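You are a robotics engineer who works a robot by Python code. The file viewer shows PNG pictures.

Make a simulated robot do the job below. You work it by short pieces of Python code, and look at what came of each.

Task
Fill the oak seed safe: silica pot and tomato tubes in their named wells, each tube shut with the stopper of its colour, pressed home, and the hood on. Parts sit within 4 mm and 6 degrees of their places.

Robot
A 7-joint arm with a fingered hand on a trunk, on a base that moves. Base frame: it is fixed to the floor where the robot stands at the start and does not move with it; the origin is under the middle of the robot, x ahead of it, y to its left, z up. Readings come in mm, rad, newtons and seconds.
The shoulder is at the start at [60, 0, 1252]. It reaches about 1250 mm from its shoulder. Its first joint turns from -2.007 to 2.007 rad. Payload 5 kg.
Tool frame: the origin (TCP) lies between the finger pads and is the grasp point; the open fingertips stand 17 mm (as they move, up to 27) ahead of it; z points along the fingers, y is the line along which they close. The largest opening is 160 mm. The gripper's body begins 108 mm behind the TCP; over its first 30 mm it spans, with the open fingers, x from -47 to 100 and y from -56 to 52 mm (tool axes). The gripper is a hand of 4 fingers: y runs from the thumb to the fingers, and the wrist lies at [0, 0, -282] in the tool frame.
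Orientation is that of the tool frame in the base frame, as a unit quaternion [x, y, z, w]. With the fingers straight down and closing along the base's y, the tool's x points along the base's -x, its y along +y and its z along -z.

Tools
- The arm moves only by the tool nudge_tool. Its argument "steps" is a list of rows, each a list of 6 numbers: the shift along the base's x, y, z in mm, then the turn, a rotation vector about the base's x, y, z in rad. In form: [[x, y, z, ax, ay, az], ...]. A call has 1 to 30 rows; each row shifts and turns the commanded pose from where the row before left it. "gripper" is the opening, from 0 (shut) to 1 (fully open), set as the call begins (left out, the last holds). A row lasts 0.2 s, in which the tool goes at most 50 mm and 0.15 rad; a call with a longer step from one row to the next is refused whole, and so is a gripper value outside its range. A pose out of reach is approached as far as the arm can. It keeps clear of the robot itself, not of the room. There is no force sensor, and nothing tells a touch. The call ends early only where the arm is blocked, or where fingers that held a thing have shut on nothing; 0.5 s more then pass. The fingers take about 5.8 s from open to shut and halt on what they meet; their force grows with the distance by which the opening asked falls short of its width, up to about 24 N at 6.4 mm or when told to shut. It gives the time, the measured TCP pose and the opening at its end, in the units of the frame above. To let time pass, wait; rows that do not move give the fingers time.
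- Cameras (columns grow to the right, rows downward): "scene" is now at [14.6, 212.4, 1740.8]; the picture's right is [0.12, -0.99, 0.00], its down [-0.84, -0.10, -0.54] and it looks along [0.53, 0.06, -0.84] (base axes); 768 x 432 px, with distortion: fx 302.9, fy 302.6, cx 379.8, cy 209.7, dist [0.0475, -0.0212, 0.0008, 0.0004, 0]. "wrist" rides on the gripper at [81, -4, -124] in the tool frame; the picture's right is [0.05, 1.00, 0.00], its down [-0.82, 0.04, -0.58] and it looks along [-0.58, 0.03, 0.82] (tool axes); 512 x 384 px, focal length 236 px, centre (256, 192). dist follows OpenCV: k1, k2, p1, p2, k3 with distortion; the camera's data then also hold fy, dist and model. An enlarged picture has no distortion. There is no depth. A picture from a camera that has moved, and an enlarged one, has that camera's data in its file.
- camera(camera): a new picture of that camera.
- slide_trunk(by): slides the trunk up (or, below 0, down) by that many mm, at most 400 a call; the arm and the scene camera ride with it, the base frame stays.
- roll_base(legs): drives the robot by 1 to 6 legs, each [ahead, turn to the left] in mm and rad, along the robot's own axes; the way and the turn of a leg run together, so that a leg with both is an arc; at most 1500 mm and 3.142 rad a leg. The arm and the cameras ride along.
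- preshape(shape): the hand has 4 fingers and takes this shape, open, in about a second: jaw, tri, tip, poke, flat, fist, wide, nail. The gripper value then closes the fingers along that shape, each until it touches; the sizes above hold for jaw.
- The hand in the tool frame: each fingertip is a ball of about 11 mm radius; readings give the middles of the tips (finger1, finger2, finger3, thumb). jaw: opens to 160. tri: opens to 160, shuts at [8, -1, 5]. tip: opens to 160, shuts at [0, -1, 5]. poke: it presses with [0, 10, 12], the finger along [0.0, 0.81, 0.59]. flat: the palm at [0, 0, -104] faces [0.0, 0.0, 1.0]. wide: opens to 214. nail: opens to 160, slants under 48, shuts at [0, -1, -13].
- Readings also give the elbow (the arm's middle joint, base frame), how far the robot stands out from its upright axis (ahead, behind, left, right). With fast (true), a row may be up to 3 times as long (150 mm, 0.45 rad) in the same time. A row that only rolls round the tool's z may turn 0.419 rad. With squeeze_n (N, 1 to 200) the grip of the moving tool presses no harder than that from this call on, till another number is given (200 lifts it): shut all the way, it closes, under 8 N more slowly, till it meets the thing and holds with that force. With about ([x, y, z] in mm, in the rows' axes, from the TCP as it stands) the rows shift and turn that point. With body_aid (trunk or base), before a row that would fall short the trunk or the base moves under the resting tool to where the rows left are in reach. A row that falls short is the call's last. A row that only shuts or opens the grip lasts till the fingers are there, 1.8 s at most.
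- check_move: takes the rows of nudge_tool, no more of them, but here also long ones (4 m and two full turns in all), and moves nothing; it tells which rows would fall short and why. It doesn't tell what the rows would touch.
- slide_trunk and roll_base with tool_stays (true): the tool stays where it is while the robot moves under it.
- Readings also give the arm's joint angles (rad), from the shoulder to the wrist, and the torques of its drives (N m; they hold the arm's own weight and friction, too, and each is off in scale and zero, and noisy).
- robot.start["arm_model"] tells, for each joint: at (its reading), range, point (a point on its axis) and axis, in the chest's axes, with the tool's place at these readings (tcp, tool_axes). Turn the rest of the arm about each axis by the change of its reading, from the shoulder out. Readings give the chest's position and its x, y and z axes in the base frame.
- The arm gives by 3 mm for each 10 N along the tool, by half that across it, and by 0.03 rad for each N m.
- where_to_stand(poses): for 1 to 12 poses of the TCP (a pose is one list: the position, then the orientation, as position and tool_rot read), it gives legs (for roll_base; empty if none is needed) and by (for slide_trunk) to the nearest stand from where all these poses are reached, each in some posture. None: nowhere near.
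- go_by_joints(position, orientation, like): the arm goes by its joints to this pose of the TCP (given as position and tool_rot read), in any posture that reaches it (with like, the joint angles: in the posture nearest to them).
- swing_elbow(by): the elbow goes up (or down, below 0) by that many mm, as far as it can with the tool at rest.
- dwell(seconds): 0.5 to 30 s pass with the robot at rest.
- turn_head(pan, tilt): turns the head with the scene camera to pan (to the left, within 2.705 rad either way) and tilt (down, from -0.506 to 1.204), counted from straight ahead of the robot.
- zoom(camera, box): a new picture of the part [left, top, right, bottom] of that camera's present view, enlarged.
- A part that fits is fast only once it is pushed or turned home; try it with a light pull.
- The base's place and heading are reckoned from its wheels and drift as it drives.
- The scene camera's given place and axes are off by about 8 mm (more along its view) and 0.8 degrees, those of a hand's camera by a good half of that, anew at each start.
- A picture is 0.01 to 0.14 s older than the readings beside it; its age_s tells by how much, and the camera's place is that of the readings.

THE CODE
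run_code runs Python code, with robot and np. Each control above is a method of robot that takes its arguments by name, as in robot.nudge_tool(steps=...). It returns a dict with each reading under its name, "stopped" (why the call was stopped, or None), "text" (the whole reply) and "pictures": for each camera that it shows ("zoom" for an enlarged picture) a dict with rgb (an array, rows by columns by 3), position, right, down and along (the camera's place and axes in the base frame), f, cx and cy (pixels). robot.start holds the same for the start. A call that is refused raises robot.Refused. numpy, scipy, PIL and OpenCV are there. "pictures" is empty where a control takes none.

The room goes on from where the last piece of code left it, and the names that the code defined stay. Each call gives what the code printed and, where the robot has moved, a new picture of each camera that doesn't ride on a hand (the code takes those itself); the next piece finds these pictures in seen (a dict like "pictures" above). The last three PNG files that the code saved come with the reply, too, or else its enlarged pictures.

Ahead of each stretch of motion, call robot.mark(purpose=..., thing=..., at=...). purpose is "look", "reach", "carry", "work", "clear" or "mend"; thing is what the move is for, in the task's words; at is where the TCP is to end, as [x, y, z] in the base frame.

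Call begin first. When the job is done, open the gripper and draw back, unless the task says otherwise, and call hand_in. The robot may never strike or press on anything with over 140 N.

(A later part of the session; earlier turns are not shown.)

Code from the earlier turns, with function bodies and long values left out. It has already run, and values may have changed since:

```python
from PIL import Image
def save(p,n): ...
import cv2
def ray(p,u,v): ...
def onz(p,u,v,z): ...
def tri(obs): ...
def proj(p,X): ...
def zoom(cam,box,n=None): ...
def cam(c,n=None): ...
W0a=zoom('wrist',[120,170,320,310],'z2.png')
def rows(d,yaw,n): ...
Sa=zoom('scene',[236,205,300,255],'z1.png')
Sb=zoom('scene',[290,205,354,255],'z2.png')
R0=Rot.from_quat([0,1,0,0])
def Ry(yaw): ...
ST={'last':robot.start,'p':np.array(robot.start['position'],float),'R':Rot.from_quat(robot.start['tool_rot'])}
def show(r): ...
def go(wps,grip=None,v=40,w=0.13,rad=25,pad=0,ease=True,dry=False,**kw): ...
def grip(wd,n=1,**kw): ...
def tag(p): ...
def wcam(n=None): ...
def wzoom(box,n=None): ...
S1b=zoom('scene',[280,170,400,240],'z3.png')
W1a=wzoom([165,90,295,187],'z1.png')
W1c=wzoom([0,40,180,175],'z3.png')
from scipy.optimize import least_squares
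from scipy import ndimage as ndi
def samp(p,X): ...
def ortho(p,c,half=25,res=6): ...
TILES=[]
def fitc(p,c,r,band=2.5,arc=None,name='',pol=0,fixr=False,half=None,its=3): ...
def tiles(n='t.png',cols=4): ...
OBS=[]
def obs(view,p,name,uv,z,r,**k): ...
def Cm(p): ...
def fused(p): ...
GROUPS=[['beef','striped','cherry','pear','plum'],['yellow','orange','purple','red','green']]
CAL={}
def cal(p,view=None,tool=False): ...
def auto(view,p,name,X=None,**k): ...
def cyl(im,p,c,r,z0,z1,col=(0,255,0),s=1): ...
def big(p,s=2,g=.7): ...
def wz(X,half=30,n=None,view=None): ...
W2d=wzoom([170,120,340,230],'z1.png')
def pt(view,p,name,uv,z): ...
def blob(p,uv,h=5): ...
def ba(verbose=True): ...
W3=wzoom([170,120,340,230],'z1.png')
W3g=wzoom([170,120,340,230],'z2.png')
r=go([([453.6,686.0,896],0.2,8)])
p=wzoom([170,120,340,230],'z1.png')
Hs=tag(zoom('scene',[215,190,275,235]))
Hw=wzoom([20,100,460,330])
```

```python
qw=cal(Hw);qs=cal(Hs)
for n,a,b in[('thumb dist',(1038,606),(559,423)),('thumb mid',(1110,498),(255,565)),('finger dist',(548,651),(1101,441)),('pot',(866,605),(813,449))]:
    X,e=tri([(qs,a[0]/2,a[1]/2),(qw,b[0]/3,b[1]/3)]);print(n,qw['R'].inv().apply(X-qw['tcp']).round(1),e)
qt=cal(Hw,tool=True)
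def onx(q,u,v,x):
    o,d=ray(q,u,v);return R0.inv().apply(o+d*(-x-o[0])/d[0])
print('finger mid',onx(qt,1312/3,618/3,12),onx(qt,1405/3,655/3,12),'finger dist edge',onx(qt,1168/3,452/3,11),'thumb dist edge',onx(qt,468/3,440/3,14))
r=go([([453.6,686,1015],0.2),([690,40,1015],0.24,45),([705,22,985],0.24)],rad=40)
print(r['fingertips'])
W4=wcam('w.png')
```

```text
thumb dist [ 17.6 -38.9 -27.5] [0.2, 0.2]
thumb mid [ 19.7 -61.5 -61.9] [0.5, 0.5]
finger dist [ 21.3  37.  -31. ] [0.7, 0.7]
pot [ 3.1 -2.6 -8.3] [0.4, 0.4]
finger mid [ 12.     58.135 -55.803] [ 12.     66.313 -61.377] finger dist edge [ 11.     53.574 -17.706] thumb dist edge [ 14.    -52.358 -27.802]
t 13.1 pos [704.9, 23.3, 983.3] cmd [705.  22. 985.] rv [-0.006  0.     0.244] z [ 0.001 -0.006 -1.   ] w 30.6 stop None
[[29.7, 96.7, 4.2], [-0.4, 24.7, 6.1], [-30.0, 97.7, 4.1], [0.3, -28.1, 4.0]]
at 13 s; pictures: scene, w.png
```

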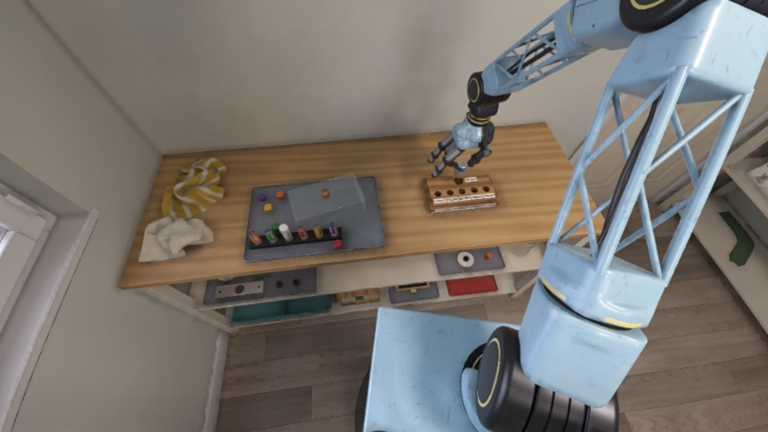

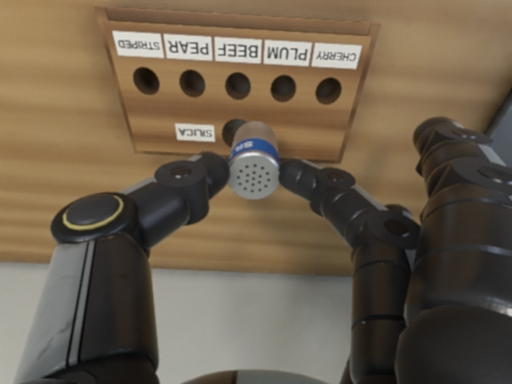

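```python
print(seen['scene']['position'],seen['scene']['along'])
Wz={}
for n,uv in dict(striped=(146,80),pear=(192,83),beef=(238,86),plum=(283,88),cherry=(328,91)).items():
    p=wzoom([uv[0]-42,uv[1]-32,uv[0]+43,uv[1]+32]);Wz[n]=p;obs('W4',p,'w_'+n,(253,192),868,12.3)
p=wzoom([195,105,295,205],'z1.png');W4p=p
obs('W4',p,'w_silica',onz(W4,238,133,868),None,17.2,arc=[(200,350)])
ba(['w_'])
tiles(cols=6)
S4=tag(zoom('scene',[415,140,505,215]));Image.fromarray(big(S4,2)).save('z2.png')
```

```text
[  14.5  212.4 1740.8] [ 0.533  0.062 -0.844]
W4 w_striped [699.36 -87.03 868.  ] r 12.41 inl 1.0
W4 w_pear [689.   -45.17 868.  ] r 12.46 inl 1.0
W4 w_beef [678.63  -3.15 868.  ] r 12.49 inl 1.0
W4 w_plum [668.2   39.03 868.  ] r 12.52 inl 1.0
W4 w_cherry [657.74  81.36 868.  ] r 12.56 inl 1.0
W4 w_silica [725.35   8.51 868.  ] r 17.3 inl 1.0
cost 10.7 wrist [ -1.9   1.   -4.1  -7.6 -10.8  -3.7] sd [1.3 0.8 1.9 2.2 2.2 1.9] scene [-4.4  0.7  5.6  4.  -0.7 -4.9] f [ 0.9 -0.6]
W2 [-0.   0.2  0.1  0.1  0.   0. ]
W3 [-0.  -0.1 -0.   0.  -0.   0. ]
W4 [-0.1 -0.1 -0.  -0.1  0.   0. ]
w_beef [683.43  -4.09 867.66  12.65] [1.4 1.1 2.2]
w_cherry [662.28  81.27 867.67  12.65] [1.3 1.1 2.2]
w_pear [694.03 -46.81 867.67  12.65] [1.4 1.1 2.2]
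w_plum [672.86  38.59 867.67  12.65] [1.3 1.1 2.2]
w_silica [730.99   7.66 867.66  17.56] [1.4 1.1 2.2]
w_striped [704.64 -89.55 867.67  12.65] [1.4 1.2 2.2]
at 13 s; pictures: z1.png, t.png, z2.png
```

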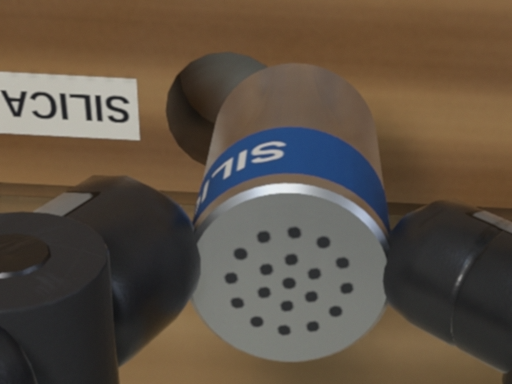

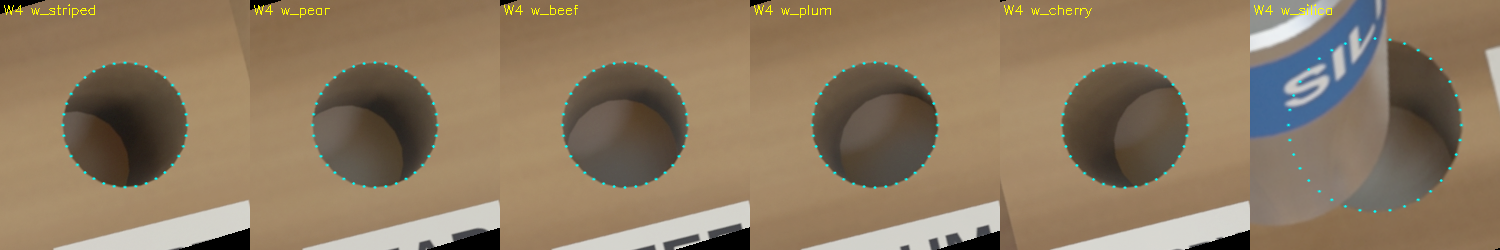

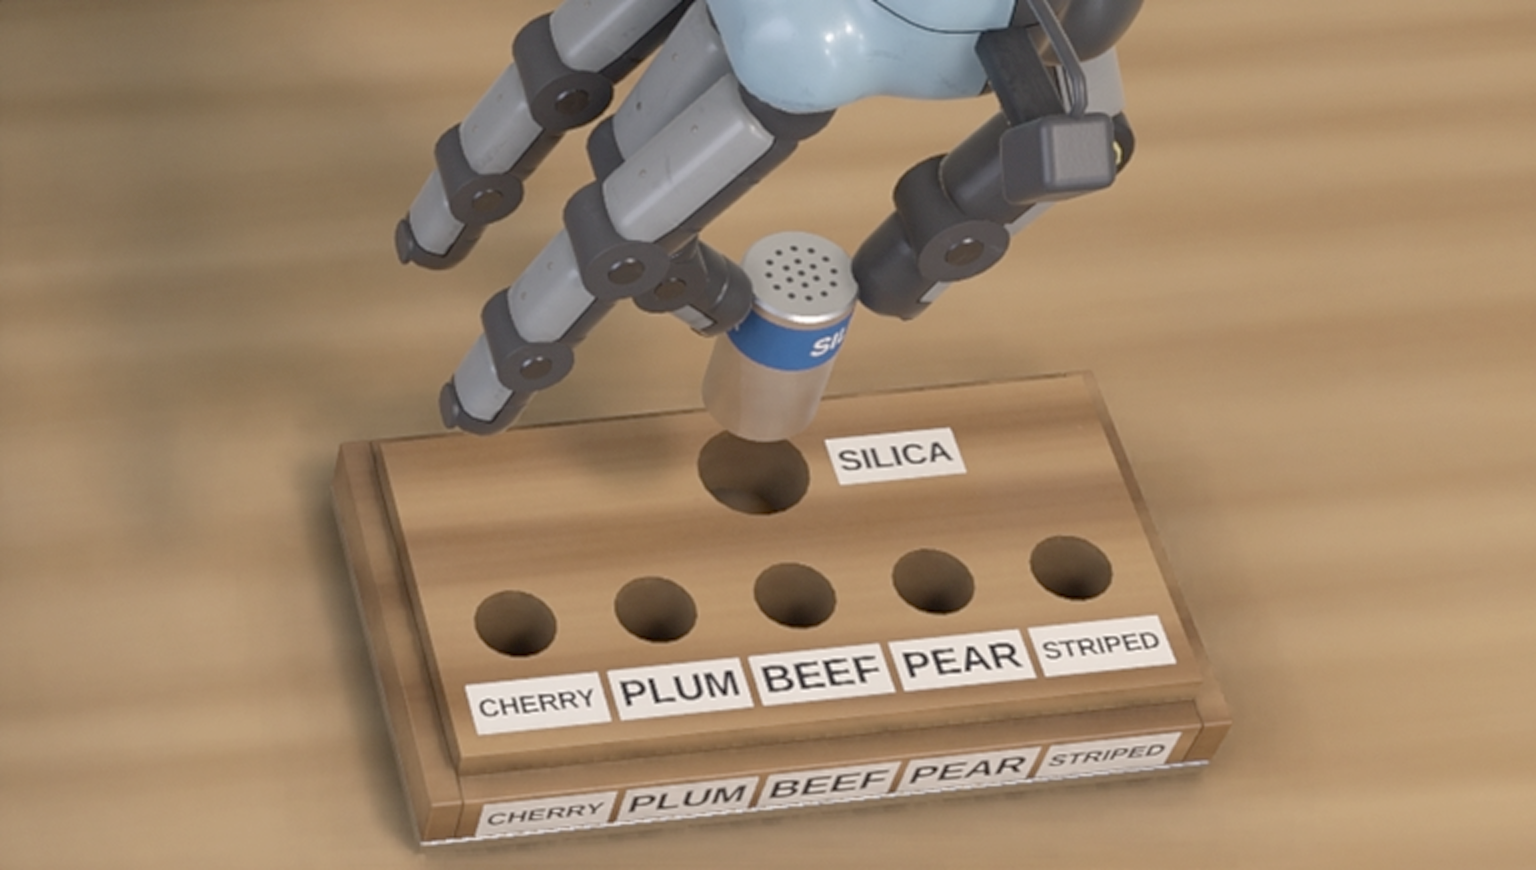

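```python
def caps(q):
    t=q['tips'];L=[]
    f=t[1]*[0,1,1];th=t[3]*[0,1,1]
    L+=[(f,f+[0,18,-22],10.5),(f+[0,18,-22],[0,60,-56],14),(th,th+[0,-12,-26],12.5),(th+[0,-12,-26],[0,-62,-62],18)]
    for i in(0,2):L+=[(t[i],[t[i][0],45,-105],14)]
    return [(q['tcp']+q['R'].apply(a),q['tcp']+q['R'].apply(b),r) for a,b,r in L]
def hidden(q,P,cp):
    o=q['position'];D=P-o;L=np.linalg.norm(D,axis=1);D=D/L[:,None];h=np.zeros(len(P),bool)
    for a,b,r in cp:
        for s in np.linspace(0,1,max(4,int(np.linalg.norm(b-a)/5))):
            c=a+(b-a)*s-o;t=np.clip(D@c,0,L);h|=np.linalg.norm(D*t[:,None]-c,axis=1)<r+.7
    return h
def cpts(q,x,edges):
    a=np.array([x[3],x[4],1.]);a/=np.linalg.norm(a);v=q['position']-x[:3];e1=v-a*(v@a);dist=np.linalg.norm(e1);e1/=dist;e2=np.cross(a,e1);P=[];T=[];I=[]
    for i,e in enumerate(edges):
        if e[0]=='c':
            h=e[1]+(x[5+i] if len(x)>5 else 0);th=np.radians({'near':np.arange(-70,71,4),'far':np.arange(100,261,4),'all':np.arange(0,360,4)}[e[3]])[:,None]
            P.append(x[:3]+a*h+e[2]*(np.cos(th)*e1+np.sin(th)*e2));T.append(-np.sin(th)*e1+np.cos(th)*e2);I+=[i]*len(th)
        elif dist>e[3]*1.3:
            t=np.arccos(e[3]/dist);hs=np.linspace(e[1],e[2],max(4,int(abs(e[2]-e[1])/1.2)))[:,None]
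            for sg in(1,-1):P.append(x[:3]+a*hs+e[3]*(np.cos(t)*e1+sg*np.sin(t)*e2));T.append(a+0*hs);I+=[i]*len(hs)
    return np.vstack(P),np.vstack(T),np.array(I)
def cylfit(qs,x0,edges,cp=(),bands=(2,1.2,.7,.5),prior=(3,3,3,.05,.05),freeh=None,out='f.png',name='',xp=None):
    x=np.r_[np.array(x0,float),np.zeros(len(edges)) if freeh is not None else []];x00=x.copy();pr=np.r_[prior,freeh if freeh is not None else []]
    if xp is not None:x00[:5]=xp
    for band in bands:
        M=[]
        for q in qs:
            P,T,I=cpts(q,x,edges);uv=proj(q,P);t=proj(q,P+T*.1)-uv;t/=np.linalg.norm(t,axis=1)[:,None];n=t[:,::-1]*[1,-1]
            sc=q['f']/((x[:3]-q['position'])@q['along']);ds=np.linspace(-band-.5,band+.5,81);S=uv[:,None]+n[:,None]*(ds*sc)[None,:,None]
            H,W=q['rgb'].shape[:2];ok=~hidden(q,P,cp)&(uv[:,0]>4)&(uv[:,0]<W-4)&(uv[:,1]>4)&(uv[:,1]<H-4)
            im=cv2.GaussianBlur(np.sqrt(np.asarray(q['rgb'],np.float32)+4),(0,0),1.0)
            V=np.stack([ndi.map_coordinates(im[...,k],[S[...,1]-.5,S[...,0]-.5],order=1,mode='nearest') for k in range(3)],-1)
            G=np.linalg.norm(ndi.gaussian_filter1d(V,max(1,.6/sc/(ds[1]-ds[0])),axis=1,order=1,mode='nearest'),axis=2)/((ds[1]-ds[0])*sc)
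            pk=(G>=np.roll(G,1,1))&(G>=np.roll(G,-1,1))&(np.abs(ds)<=band);Gs=G*pk*np.exp(-.5*(ds/band)**2);k=Gs.argmax(1);g=Gs.max(1)
            M.append((q,S[np.arange(len(k)),k],n,ok*np.clip(g/.15,0,1),sc))
        def res(x):
            o=[]
            for q,tg,n,w,sc in M:
                e=((proj(q,cpts(q,x,edges)[0])-tg)*n).sum(1)/sc;s=max(.12,band/4)
                o.append(w*np.sign(e)*np.sqrt(np.log1p((e/s)**2))*s/.25)
            return np.r_[np.concatenate(o),(x-x00)/pr]
        x=least_squares(res,x,x_scale=np.r_[1,1,1,.02,.02,np.ones(len(x)-5)]).x
    ims=[];rms=[]
    for q,tg,n,w,sc in M:
        uv=proj(q,cpts(q,x,edges)[0]);e=((uv-tg)*n).sum(1)/sc;rms.append((int((w>0).sum()),round(float(np.median(np.abs(e[w>0]))),2)))
        lo=uv.min(0);hi=uv.max(0);m=(lo+hi)/2;s=600/((hi-lo).max()*1.45)
        im=cv2.warpAffine(np.asarray(q['rgb']).astype(np.uint8),np.array([[s,0,300-.5+s*(.5-m[0])],[0,s,300-.5+s*(.5-m[1])]]),(600,600),flags=cv2.INTER_CUBIC);im=(255*(im/255.)**.7).astype(np.uint8)
        for u,ww in zip((uv-m)*s+299.5,w):cv2.circle(im,(int(u[0]*16),int(u[1]*16)),16,(0,255,255) if ww>0 else(255,0,255),-1,cv2.LINE_AA,4)
        ims.append(im)
    if out:Image.fromarray(np.hstack(ims)).save(out)
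    print(name,'top',x[:3].round(2),'tilt',x[3:5].round(4),'dh',x[5:].round(2),rms);return x
POT=[('c',0,15.7,'near'),('c',-1.4,17,'near'),('c',-4.5,17.15,'near'),('c',-24,17.15,'near'),('c',-55.5,17,'near'),('c',0,15.7,'far'),('s',-6,-23,17.15),('s',-26,-53,17)]
X=CAL['X']['silc']
x=cylfit([cal(W3,'W3'),cal(W2d,'W2'),cal(Sa)],[*X[:3],0,0],POT,prior=(.1,.1,.1,.0005,.0005),freeh=[3]*8,bands=(1,.7,.5))
```

```text
top [454.4  685.03 888.75] tilt [-0.  0.] dh [-0.91 -0.22 -0.2   1.81  1.35  0.29  0.    0.  ] [(285, 0.04), (252, 0.06), (253, 0.07)]
at 13 s; pictures: f.png
```

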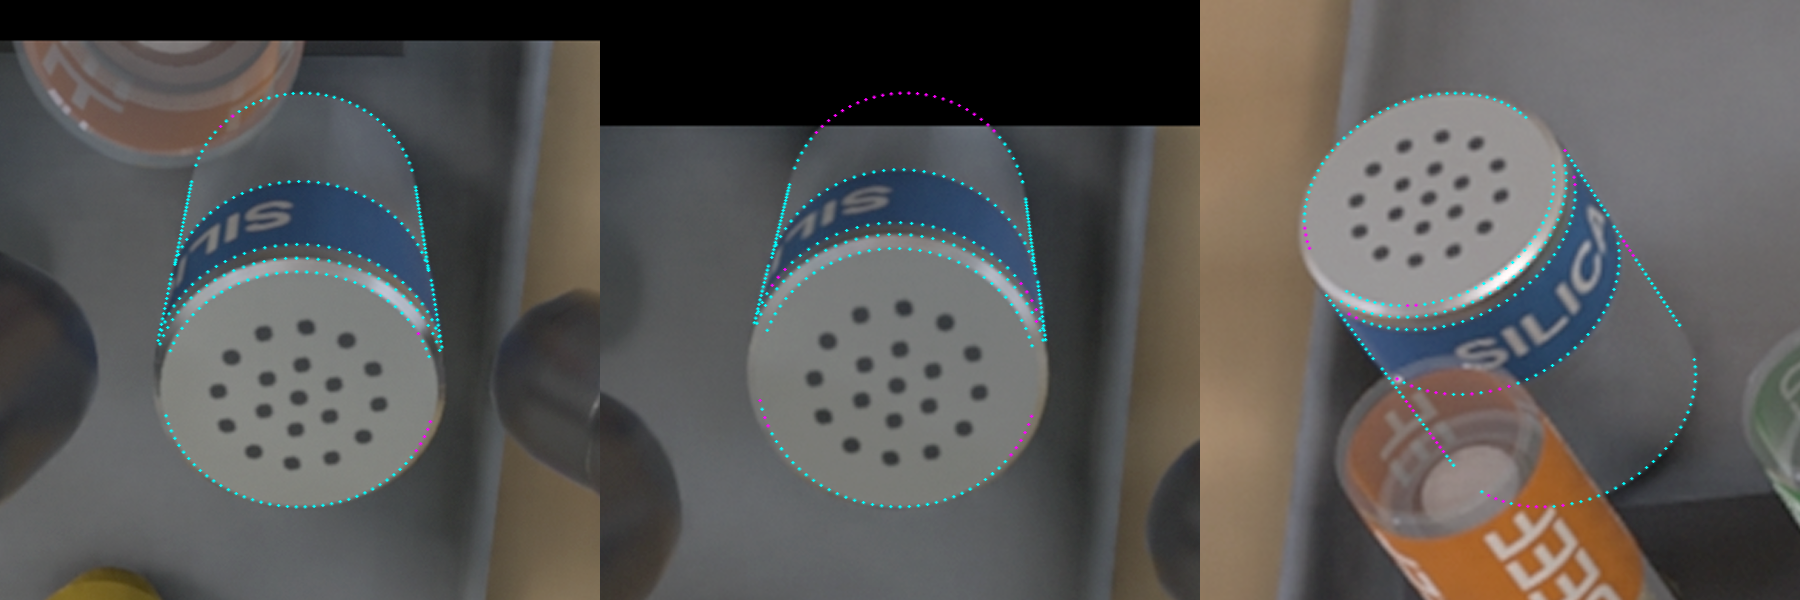

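```python
POT=[('c',0,16.0,'near'),('c',-1.6,17,'near'),('c',-4.7,17.15,'near'),('c',-22.2,17.15,'near'),('c',-54.2,17,'near'),('c',0,15.95,'far'),('s',-6,-21,17.15),('s',-26,-53,17)]
def sz(X,half=45,n=None):
    p=cal(robot.start['pictures']['scene']);uv=proj(p,np.array(X)[:3])[0];d=(np.array(X)[:3]-p['position'])@p['along'];h=half*p['f']/d;w=h*16/9
    return tag(zoom('scene',[uv[0]-w,uv[1]-h,uv[0]+w,uv[1]+h],n))
def inhand(q,x):
    a=np.array([x[3],x[4],1.]);a/=np.linalg.norm(a);return q['R'].inv().apply(x[:3]-q['tcp']),q['R'].inv().apply(a)
q=cal(W4p,'W4');s4=sz(q['tcp']-[0,0,25]);cp=caps(q)
x0=[*(q['tcp']+q['R'].apply([0,-1.5,-4.3])),0,0]
x1=cylfit([q],x0,POT,cp,out=None);print(inhand(q,x1))
x=cylfit([q,cal(s4)],x1,POT,cp);print(inhand(q,x),q['tcp'])
```

```text
top [705.07  21.17 989.22] tilt [0.002 0.003] dh [] [(271, 0.04)]
(array([ 0.337, -2.058, -4.928]), array([-0.002, -0.003, -1.   ]))
 top [705.48  21.2  988.24] tilt [0.007 0.004] dh [] [(269, 0.1), (249, 0.11)]
(array([-0.065, -2.123, -3.942]), array([-0.007, -0.003, -1.   ])) [704.905  23.222 984.283]
at 13 s; pictures: f.png
```

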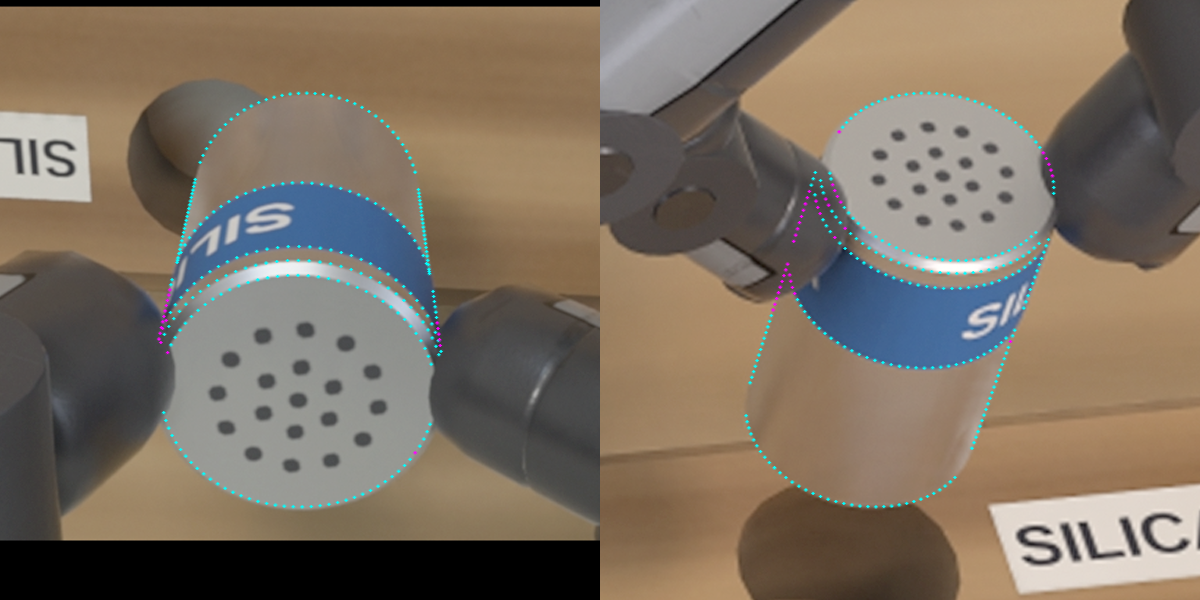

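```python
HAND=inhand(q,x)
r=go([([730.5,9.0,936],0.24,25),([730.5,9.0,924],0.24,12)],rad=10)
NV=[5]
def wells_view(names,extra=()):
    v='W%02d'%NV[0];NV[0]+=1;w=cal(wcam());cp=caps(w)
    for n in names:
        X=CAL['X'][n];th=np.radians(np.arange(0,360,15));P=X[:3]+(X[3]+1.5)*np.c_[np.cos(th),np.sin(th),0*th];uv=proj(w,P)
        ok=~hidden(w,P,list(cp)+list(extra))&(uv[:,0]>1)&(uv[:,0]<510)&(uv[:,1]>1)&(uv[:,1]<382)
        if ok.mean()<.4: continue
        auto(v,wz(X,X[3]*1.7),n,arc=[(a*15-7,a*15+8) for a in np.where(ok)[0]],band=2)
    return v
def held(edges,view=None,hand=None,L=56,scene=True,half=None,**k):
    hand=hand or HAND;w=cal(wcam(),view);top=w['tcp']+w['R'].apply(hand[0]);a=w['R'].apply(hand[1])
    q=cal(wz(top-a*L*.4,half or L*.3+16,view=view),view);qs=[q]+([cal(sz(top-a*L*.5,L*.5+15))] if scene else [])
    x=cylfit(qs,[*top,a[0]/a[2],a[1]/a[2]],edges,caps(q),**k);a=np.array([x[3],x[4],1.]);a/=np.linalg.norm(a)
    print('in hand',*inhand(q,x),'tcp',q['tcp'],'foot',x[:3]-a*L);return x,x[:3]-a*L,q
v=wells_view(['w_cherry','w_plum','w_beef','w_pear','w_striped']);tiles(cols=5);ba(['w_sil'])
x,foot,q=held(POT,v,L=55.5);print(CAL['X']['w_silica'][:3]-foot)
```

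```text
t 14.4 pos [732.7, 10.1, 925.0] cmd [730.5   9.  924. ] rv [-0.006 -0.002  0.243] z [ 0.003 -0.006 -1.   ] w 30.6 stop None
W05 w_cherry [657.44  81.7  864.05] r 12.76 inl 1.0
W05 w_plum [668.16  38.89 863.53] r 12.74 inl 1.0
W05 w_beef [678.9   -3.95 863.  ] r 12.74 inl 1.0
W05 w_pear [689.64 -46.82 862.51] r 12.73 inl 1.0
W05 w_striped [700.39 -89.72 862.01] r 12.71 inl 1.0
cost 11.4 wrist [ -1.9   1.1  -4.1  -7.8 -11.2  -4.2] sd [1.3 0.8 1.9 2.2 2.1 1.8] scene [-4.4  0.5  6.2  3.9 -0.7 -5.4] f [ 0.7 -0.6]
W2 [-0.   0.2  0.1  0.1  0.   0. ]
W3 [ 0.  -0.1 -0.   0.   0.   0. ]
W4 [ 0.1 -0.2  0.2 -0.3 -0.1 -0. ]
w_silica [731.12   7.46 868.14  17.55] [1.3 1.  2.1]
 top [732.     8.26 929.09] tilt [0.004 0.003] dh [] [(271, 0.07), (250, 0.08)]
in hand [ 0.204 -2.085 -4.563] [-0.005 -0.003 -1.   ] tcp [731.703  10.309 924.522] foot [731.799   8.072 873.596]
[-0.684 -0.616 -5.453]
at 14 s; pictures: scene, t.png, f.png
```

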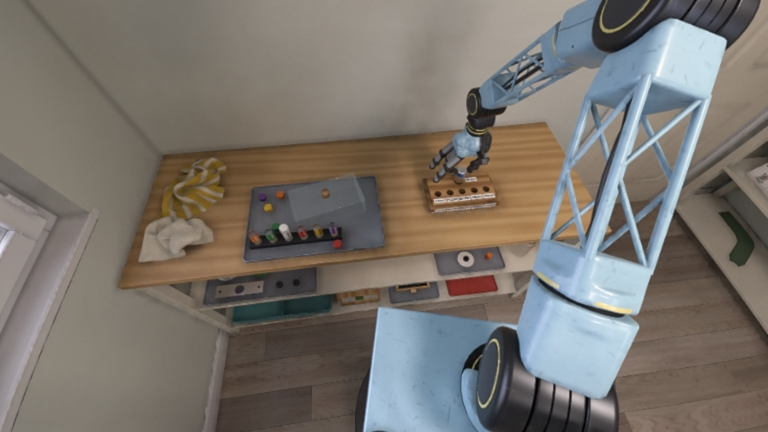

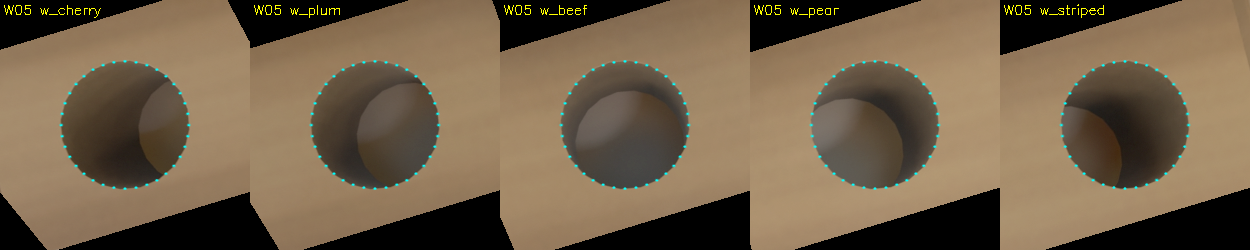

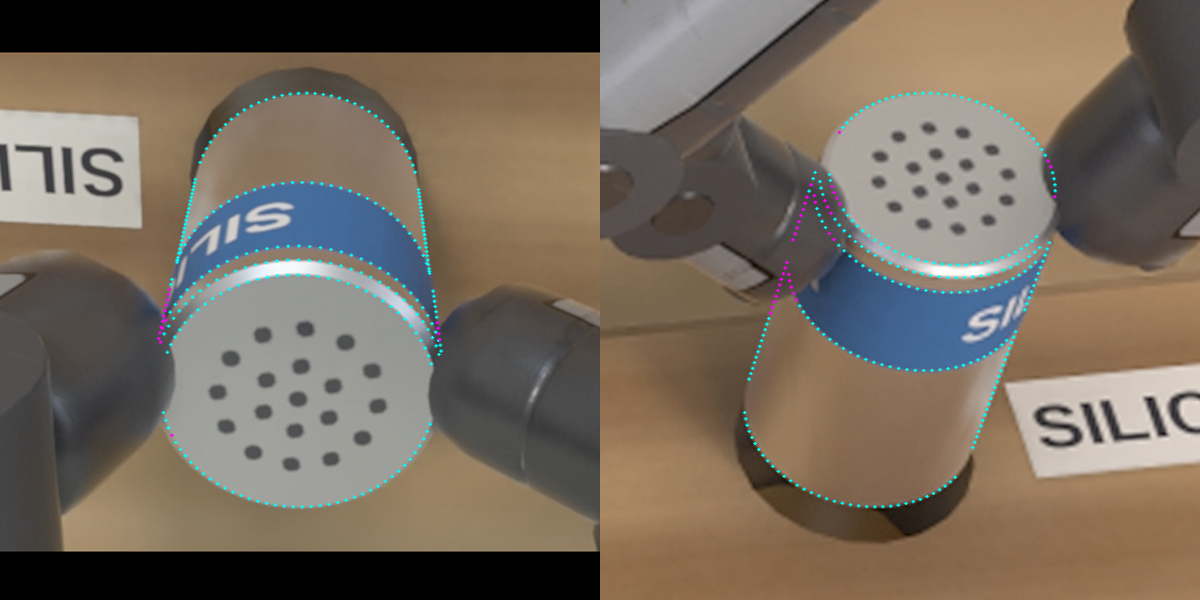

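```python
HAND=inhand(q,x)
p0=ST['p']+[-.7,-.6,0]
go([(p0-[0,0,2.5],None,3),(p0-[0,0,11],None,4)],rad=0)
x,foot,q=held(POT,None,L=55.5,scene=False)
h=inhand(q,x)
if abs(h[0][2]-HAND[0][2])<1 and foot[2]<865:
    go([(p0-[0,0,35],None,8)])
    x,foot,q=held([e for e in POT if e[1]>-23],None,L=55.5)
```

```text
t 15.6 pos [730.9, 9.4, 912.2] cmd [729.8   8.4 913. ] rv [-0.006 -0.004  0.241] z [ 0.005 -0.005 -1.   ] w 30.6 stop None
 top [730.5    7.61 917.57] tilt [-0.003  0.002] dh [] [(269, 0.05)]
in hand [ 0.379 -2.068 -4.976] [-0.    -0.003 -1.   ] tcp [730.39    9.683 912.588] foot [730.638   7.518 862.074]
t 16.5 pos [730.7, 8.2, 891.4] cmd [729.8   8.4 889. ] rv [-0.004 -0.004  0.243] z [ 0.004 -0.003 -1.   ] w 30.6 stop None
 top [730.79   6.14 894.92] tilt [-0.002 -0.014] dh [] [(186, 0.09), (168, 0.11)]
in hand [-0.035 -1.917 -4.26 ] [ 0.004 -0.018 -1.   ] tcp [730.31    7.979 890.653] foot [730.919   6.939 839.427]
at 17 s; pictures: scene, f.png
```

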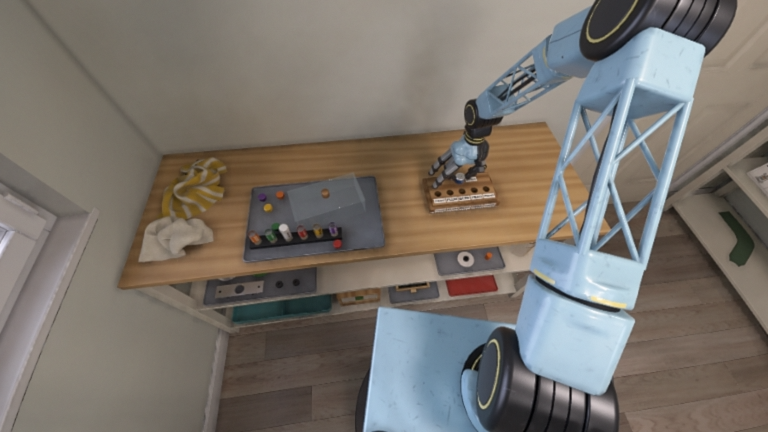

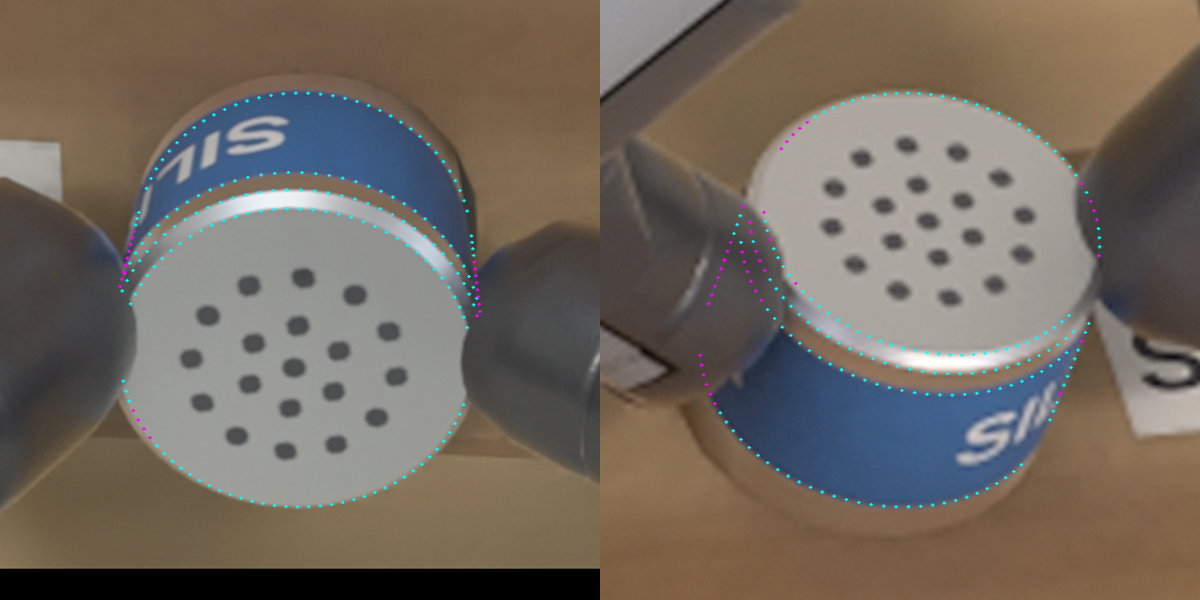

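```python
robot.mark(purpose='clear',thing='silica pot',at=[730,8,930])
grip(44)
x,foot,q=held([e for e in POT if e[1]>-23],None,L=55.5);POTX=x
c=cal
HC=[tri([(c(Sb),149,145),(c(W1c,'W1'),325,319),(c(W0a,'W0'),236,213)])[0]]
HC+=[onz(c(S1b),*uv,HC[0][2]) for uv in[(56,131),(468,16),(540,188)]];print(HC)
def box_d(P,c0,u,v,ztop):
    a=(P[:,:2]-c0[:2])@(u/np.linalg.norm(u));b=(P[:,:2]-c0[:2])@(v/np.linalg.norm(v))
    d=np.c_[np.maximum(-a,a-np.linalg.norm(u)),np.maximum(-b,b-np.linalg.norm(v)),P[:,2]-ztop]
    return np.linalg.norm(d.clip(0),axis=1)+d.max(1).clip(None,0)
def cyl_d(P,c,r,ztop):
    d=np.c_[np.linalg.norm(P[:,:2]-c[:2],axis=1)-r,P[:,2]-ztop];return np.linalg.norm(d.clip(0),axis=1)+d.max(1).clip(None,0)
def hand_sph(w,cmd=None):
    cmd=w if cmd is None else cmd;f=np.array([0,w/2+10.5,6]);t=np.array([0,-w/2-12.6,4]);S=[]
    segs=[(f,f+[0,18,-21],11,11.5),(f+[0,18,-21],[0,60,-56],12,13),(t,t+[0,-11,-27],12,14),(t+[0,-11,-27],[0,-62,-58],14.5,18)]
    for sx in(-30,30):
        for cc in{w,cmd}:segs.append(([sx,97+cc*.6,4-cc*.4],[sx,45,-105],11,13))
    for a,b,r0,r1 in segs:
        for s in np.linspace(0,1,10):S.append([*(np.array(a)*(1-s)+np.array(b)*s),r0*(1-s)+r1*s])
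    return np.array(S)
RK=[tri([(c(Sa),222,369),(c(W1a,'W1'),400,23)])[0],tri([(c(Sb),558,281),(c(W1c,'W1'),9,150)])[0]];RK.append(onz(c(W1a,'W1'),395,155,RK[0][2]));print(RK)
OB={'hood':lambda P:box_d(P,HC[0],(HC[1]-HC[0])[:2],(HC[3]-HC[0])[:2],HC[0][2]),'rack':lambda P:box_d(P,RK[0],(RK[1]-RK[0])[:2],(RK[2]-RK[0])[:2],RK[0][2]+.5)}
def addcyl(n,X,r,z):OB[n]=lambda P:cyl_d(P,np.array(X),r,z)
for k in GROUPS[0]:addcyl(k,CAL['X'][k],12,CAL['X'][k][2]+3)
for k in GROUPS[1]+['pepper']:addcyl(k,CAL['X'][k],13.5,CAL['X'][k][2]+1)
addcyl('pot',POTX,17,POTX[2])
def clear(X,yaw,w,skip=(),cmd=None):
    S=hand_sph(w,cmd);P=np.array(X)[:3]+Ry(yaw).apply(S[:,:3]+[0,2,0])
    return sorted([(round(float((f(P)-S[:,3]).min()),1),k) for k,f in OB.items() if k not in skip])[:2]
gone=[]
for k in['beef','striped','plum','pear','cherry']:
    gone.append(k);print(k,CAL['X'][k])
    for yaw in(.7,.8,.9,1.0,1.15,1.3):print('   ',yaw,clear(CAL['X'][k],yaw,33,gone,14))
for yaw in(1.0,1.1,1.2,1.3):print(yaw,clear(CAL['X']['w_beef'][:3]+[0,0,40],yaw,33))
TUBE=[('c',0,12,'far'),('c',-3,12.15,'near'),('c',-3,12.15,'far'),('c',-44,12.15,'near'),('s',-5,-42,12.15)]
X=CAL['X']['striped']
x=cylfit([cal(W1a,'W1'),cal(Sa),cal(W0a,'W0')],[*X[:2],X[2]+3,0,0],TUBE,prior=(.3,.3,.1,.02,.02),freeh=[3,.1,.1,3,1],bands=(1.5,.7,.5),out='z1.png')
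```

```text
t 18.1 pos [730.6, 7.9, 891.9] cmd [729.8   8.4 889. ] rv [-0.006 -0.004  0.241] z [ 0.005 -0.005 -1.   ] w 44.9 stop None
[[29.8, 122.8, -12.7], [0.1, 32.2, 5.7], [-30.1, 123.6, -12.8], [0.1, -34.8, 3.4]]
 top [730.63   6.89 891.93] tilt [-0.009 -0.01 ] dh [] [(205, 0.1), (201, 0.16)]
in hand [-0.251 -0.782 -0.773] [ 0.009 -0.013 -1.   ] tcp [730.203   7.589 891.157] foot [731.115   7.459 836.44 ]
[array([465.96 , 539.102, 908.748]), array([580.729, 598.262, 908.748]), array([689.114, 386.784, 908.748]), array([575.642, 328.252, 908.748])]
[array([386.792, 681.948, 848.239]), array([458.184, 390.82 , 850.035]), array([425.079, 691.025, 848.239])]
beef [411.235 662.276 903.667  12.168]
    0.7 [(1.7, 'striped'), (36.0, 'pepper')]
    0.8 [(4.4, 'striped'), (37.9, 'rack')]
    0.9 [(7.4, 'striped'), (37.9, 'rack')]
    1.0 [(10.4, 'striped'), (37.9, 'rack')]
    1.15 [(15.0, 'striped'), (38.1, 'rack')]
    1.3 [(19.5, 'striped'), (38.3, 'rack')]
striped [423.146 613.615 903.634  12.165]
    0.7 [(-3.4, 'pepper'), (35.3, 'hood')]
    0.8 [(0.1, 'pepper'), (36.3, 'hood')]
    0.9 [(3.6, 'pepper'), (37.3, 'green')]
    1.0 [(7.3, 'pepper'), (36.2, 'green')]
    1.15 [(12.6, 'pepper'), (34.9, 'green')]
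    1.3 [(17.8, 'pepper'), (33.9, 'green')]
plum [471.397 419.614 903.663  12.158]
    0.7 [(-0.5, 'cherry'), (-0.3, 'pear')]
    0.8 [(3.5, 'pear'), (7.4, 'cherry')]
    0.9 [(7.3, 'pear'), (16.3, 'cherry')]
    1.0 [(11.0, 'pear'), (20.5, 'hood')]
    1.15 [(16.2, 'pear'), (16.5, 'hood')]
    1.3 [(12.9, 'hood'), (20.7, 'pear')]
pear [459.117 468.123 903.631  12.153]
    0.7 [(-6.8, 'pepper'), (-0.1, 'cherry')]
    0.8 [(2.0, 'pepper'), (3.7, 'cherry')]
    0.9 [(7.5, 'cherry'), (10.8, 'pepper')]
    1.0 [(9.6, 'hood'), (11.2, 'cherry')]
    1.15 [(5.7, 'hood'), (16.4, 'cherry')]
    1.3 [(2.3, 'hood'), (20.8, 'cherry')]
cherry [447.18  516.678 903.658  12.164]
    0.7 [(-3.4, 'pepper'), (7.2, 'hood')]
    0.8 [(1.2, 'pepper'), (4.1, 'hood')]
    0.9 [(1.2, 'hood'), (5.6, 'pepper')]
    1.0 [(-1.5, 'hood'), (9.5, 'pepper')]
    1.15 [(-5.3, 'hood'), (14.7, 'pepper')]
    1.3 [(-8.3, 'hood'), (19.2, 'pepper')]
1.0 [(10.1, 'pot'), (232.8, 'hood')]
1.1 [(8.0, 'pot'), (240.9, 'hood')]
1.2 [(6.0, 'pot'), (250.1, 'hood')]
1.3 [(4.4, 'pot'), (260.2, 'hood')]
 top [423.1  613.59 906.65] tilt [-0.004  0.   ] dh [-2.68 -0.03  0.04  3.31  0.  ] [(199, 0.15), (201, 0.11), (198, 0.11)]
at 18 s; pictures: scene, f.png, z1.png
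```

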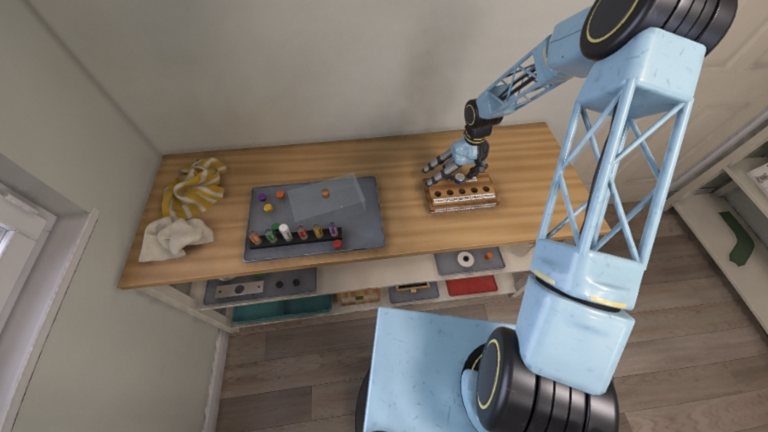

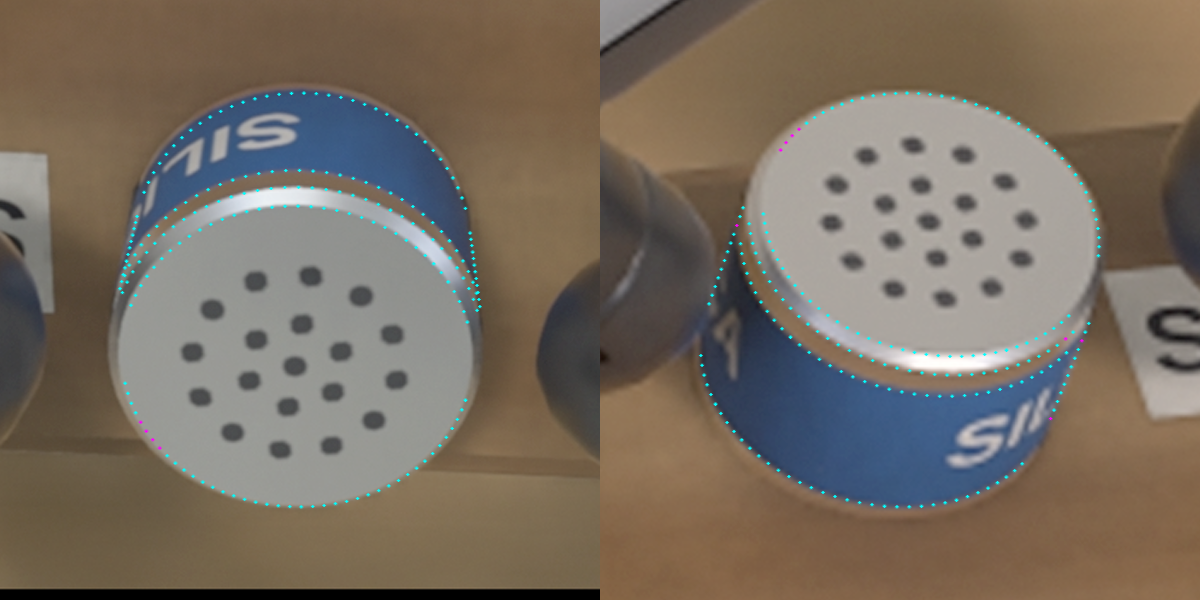

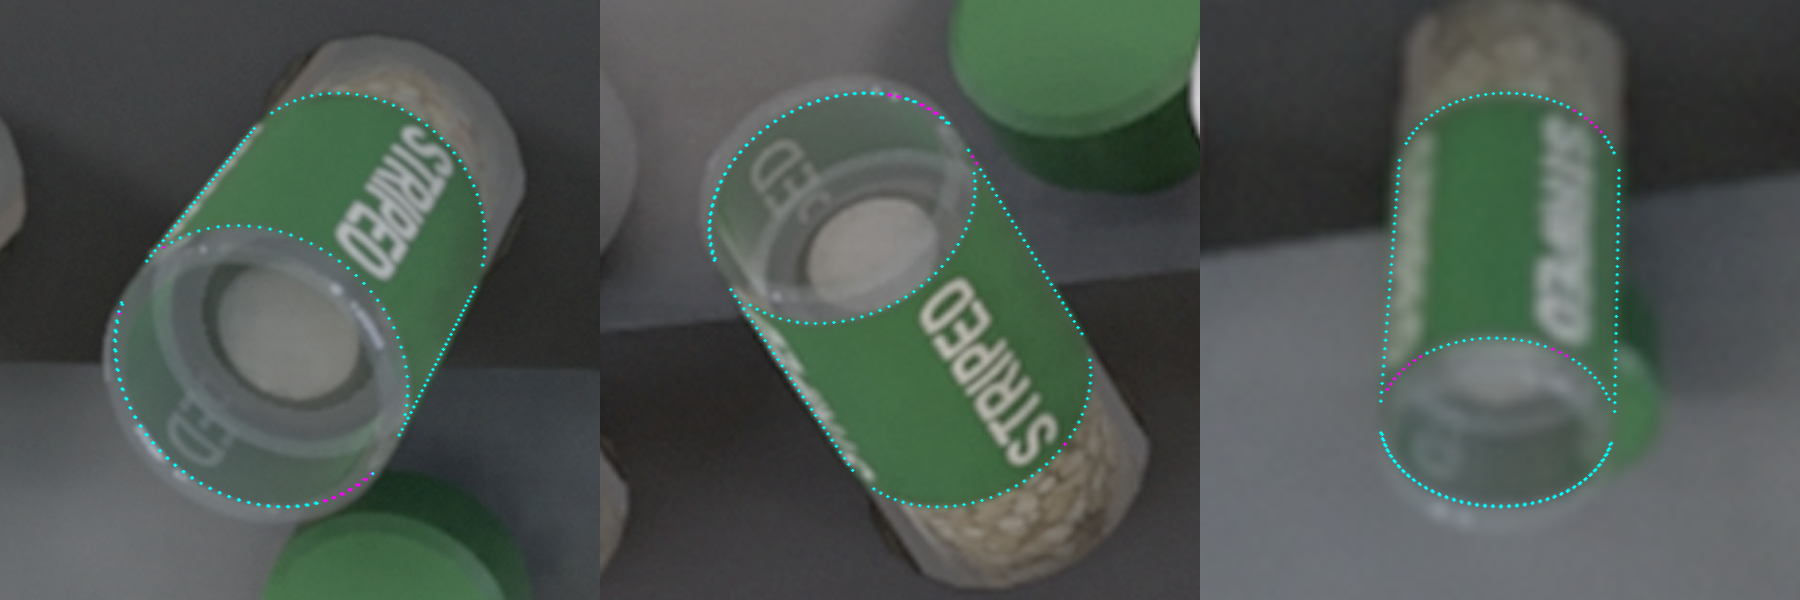

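```python
TUBE=[('c',-3,12.15,'near'),('c',-3,12.15,'far'),('c',-40.5,12.15,'near'),('s',-5,-39,12.15)]
def tcp_for(X,yaw,dz,y=-2.0,x=0): return np.array(X[:3])-Ry(yaw).apply([x,y,0])+[0,0,dz]
T=tcp_for(CAL['X']['beef'],1.15,-2)
robot.mark(purpose='reach',thing='BEEF tomato tube',at=T.round(0).tolist())
r=go([(ST['p']*[1,1,0]+[0,0,985],None),([T[0]+10,T[1]-20,985],1.15,46),([T[0],T[1],950],1.15)],rad=40)
w=wcam('w.png')
v=wells_view(['beef','striped','pepper','yellow','orange','purple']);tiles(cols=6)
ba(['beef','striped'])
```

```text
t 22.8 pos [410.7, 663.7, 951.7] cmd [409.4 663.1 950. ] rv [-0.004  0.002  1.15 ] z [ 0.    -0.004 -1.   ] w 45.0 stop None
W06 beef [412.28 659.29 898.93] r 12.91 inl 0.7
W06 striped [421.17 608.76 898.84] r 11.48 inl 0.78
W06 pepper [432.23 562.26 914.75] r 13.83 inl 0.74
W06 yellow [541.15 664.55 847.77] r 11.03 inl 0.8
W06 orange [600.96 641.63 847.04] r 13.45 inl 1.0
cost 138.0 wrist [-3.4  0.7 -2.  -8.9 -7.1 -3.1] sd [0.8 0.6 1.4 2.  2.  1.8] scene [-6.8  5.2  1.   8.2  2.7 -4.5] f [4.3 0.1]
W2 [ 0.2  0.2 -0.   0.1 -0.1  0.3]
W3 [ 0.1  0.   0.  -0.   0.   0. ]
W4 [ 0.  -0.3  0.3 -0.5  0.  -0.1]
beef [414.03 663.4  901.05  12.16] [0.7 0.6 1.4]
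striped [424.76 614.27 901.03  12.12] [0.6 0.6 1.4]
w_beef [685.63  -3.25 865.12  12.67] [0.8 0.7 1.7]
w_striped [706.9  -88.7  865.11  12.66] [0.9 0.8 1.7]
  big W1 beef [1.1 3.2 0.9 0.3]
  big W06 beef [ 4.2 -4.4 -0.8  8.5]
  big W06 striped [-0.8  3.7  1.5 -7.6]
  big W06 pepper [-2.8  0.3 -1.   2.3]
  big W06 yellow [  1.4   3.6   1.  -24.9]
  big W06 orange [-0.2 -3.5 -0.5 -0.6]
at 23 s; pictures: scene, w.png, t.png
```

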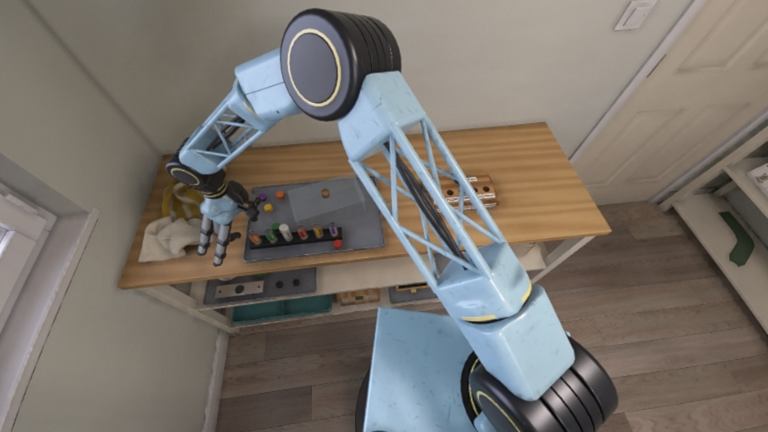

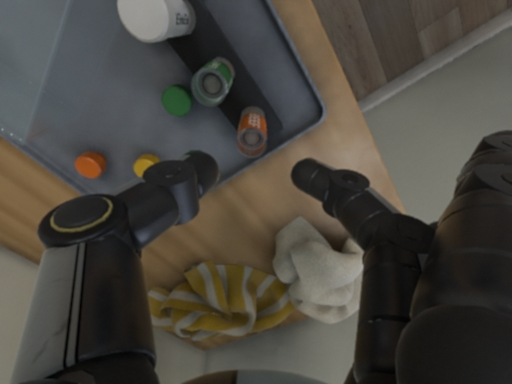

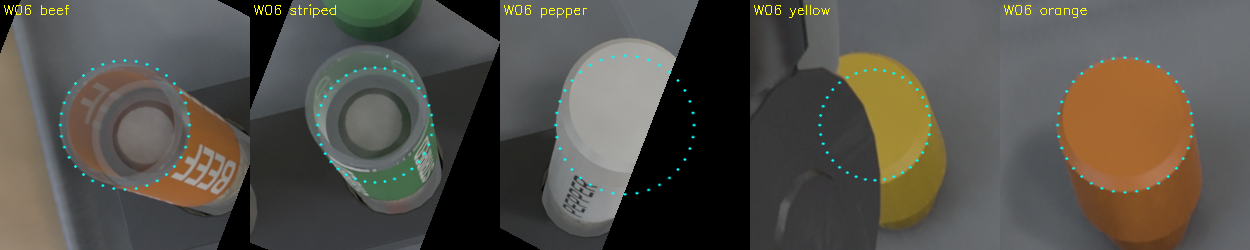

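```python
OBS[:]=[o for o in OBS if o[0]!=v]
W6a=wzoom([150,45,290,165],'z1.png');W6b=wzoom([60,135,140,195]);W6c=wzoom([105,0,200,70])
obs(v,W6a,'green',onz(w,175,101,848),None,13.5);obs(v,W6b,'orange',onz(w,88,166,848),None,13.5)
obs(v,W6c,'pepper',onz(w,139,15,914),None,13.5,arc=[(0,150)],band=3)
obs(v,W6a,'beef',onz(w,251.5,141,899),None,12.15,fixr=True);obs(v,W6a,'striped',onz(w,210,87,899),None,12.15,fixr=True)
tiles(cols=6);ba(['beef','striped','green'])
print(CAL['pose'][v][0],fused(w)[0])
```

```text
W06 green [471.37 616.28 848.  ] r 13.52 inl 1.0
W06 orange [600.04 641.41 848.  ] r 13.4 inl 1.0
W06 pepper [436.44 561.6  914.  ] r 13.46 inl 0.94
W06 beef [411.82 658.47 899.  ] r 12.15 inl 0.94
W06 striped [424.9  610.41 899.  ] r 12.15 inl 0.82
cost 19.9 wrist [ -4.6   2.5  -0.2  -7.4 -10.2  -4.1] sd [0.8 0.6 1.5 2.  1.8 1.7] scene [-1.3  1.   2.7  3.4 -2.  -5.4] f [ 0.8 -0.1]
W2 [0.1 0.2 0.  0.2 0.1 0.1]
W3 [ 0.1 -0.1  0.   0.  -0.  -0. ]
W4 [ 0.1 -0.2  0.2 -0.3 -0.1 -0. ]
beef [413.87 664.3  899.33  12.18] [0.6 0.7 1.4]
green [473.61 621.8  850.04  13.47] [0.7 0.7 1.6]
striped [426.33 615.78 899.24  12.18] [0.6 0.7 1.4]
w_beef [685.77  -2.07 864.54  12.64] [0.8 0.7 1.7]
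w_striped [706.99 -87.37 864.55  12.64] [0.8 0.8 1.7]
[410.012 663.862 951.674] [410.518 663.822 951.628]
at 23 s; pictures: z1.png, t.png
```

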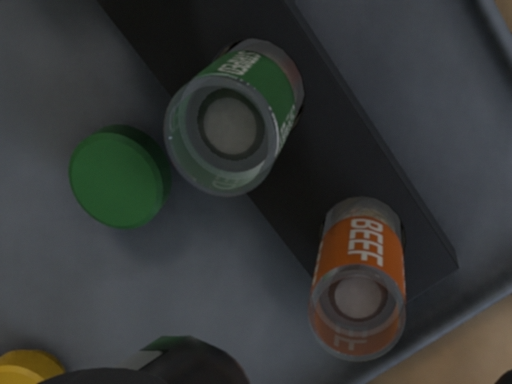

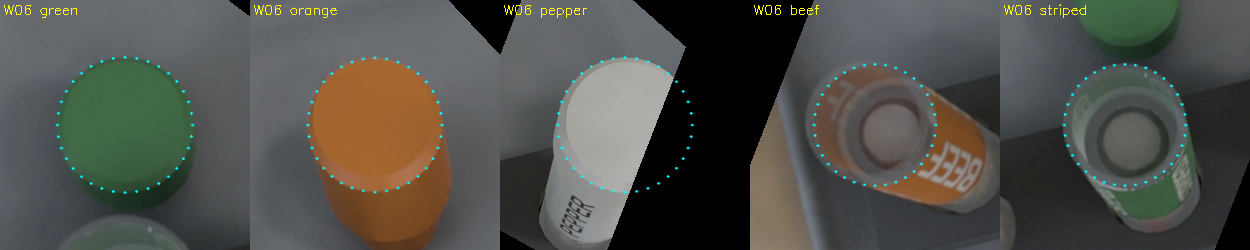

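```python
def update_ob():
    c=cal
    HC[:]=[tri([(c(Sb),149,145),(c(W1c,'W1'),325,319),(c(W0a,'W0'),236,213)])[0]];HC.extend([onz(c(S1b),*uv,HC[0][2]) for uv in[(56,131),(468,16),(540,188)]])
    RK[:]=[tri([(c(Sa),222,369),(c(W1a,'W1'),400,23)])[0],tri([(c(Sb),558,281),(c(W1c,'W1'),9,150)])[0]];RK.append(onz(c(W1a,'W1'),395,155,RK[0][2]))
    for k in GROUPS[0]:
        if k in OB:addcyl(k,CAL['X'][k],12,CAL['X'][k][2]+3)
    for k in GROUPS[1]+['pepper']:
        if k in OB:addcyl(k,CAL['X'][k],13.5,CAL['X'][k][2]+1)
    addcyl('pot',CAL['X']['w_silica'],17,CAL['X']['w_silica'][2]+24)
update_ob()
def tcp_for(X,yaw,dz,y=-.7,x=-.4): return np.array(X[:3])-Ry(yaw).apply([x,y,0])+[0,0,dz]
def standing(X,edges,L=72,view=None,**k):
    w=cal(wcam(),view);return held(edges,view,hand=(w['R'].inv().apply(np.array(X[:3])-w['tcp']),w['R'].inv().apply([0,0,1.])),L=L,**k)
T=tcp_for(CAL['X']['beef'],1.15,-2);print(T)
robot.mark(purpose='reach',thing='BEEF tomato tube',at=T.round(0).tolist())
off=np.array([.7,.5,.8])
go([(T-off+[0,0,25],1.15,16),(T-off,1.15,12)],grip=33,rad=10)
x,foot,q=standing(CAL['X']['beef'][:3]+[0,0,3],TUBE)
print(ST['last']['fingertips'])
p=wzoom([190,120,320,218],'z1.png')
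```

```text
[413.063 664.224 897.332]
t 24.2 pos [412.6, 663.4, 897.3] cmd [412.4 663.7 896.5] rv [-0.002  0.     1.148] z [ 0.001 -0.002 -1.   ] w 32.8 stop None
 top [414.09 664.34 901.61] tilt [ 0.003 -0.002] dh [] [(159, 0.24), (162, 0.09)]
in hand [-1.37  -0.861 -4.315] [ 0.003 -0.004 -1.   ] tcp [412.742 663.435 897.299] foot [413.911 664.474 829.611]
[[30.3, 125.2, -15.2], [-0.2, 27.3, 5.9], [-29.7, 124.4, -15.1], [0.3, -29.5, 4.4]]
at 24 s; pictures: scene, f.png, z1.png
```

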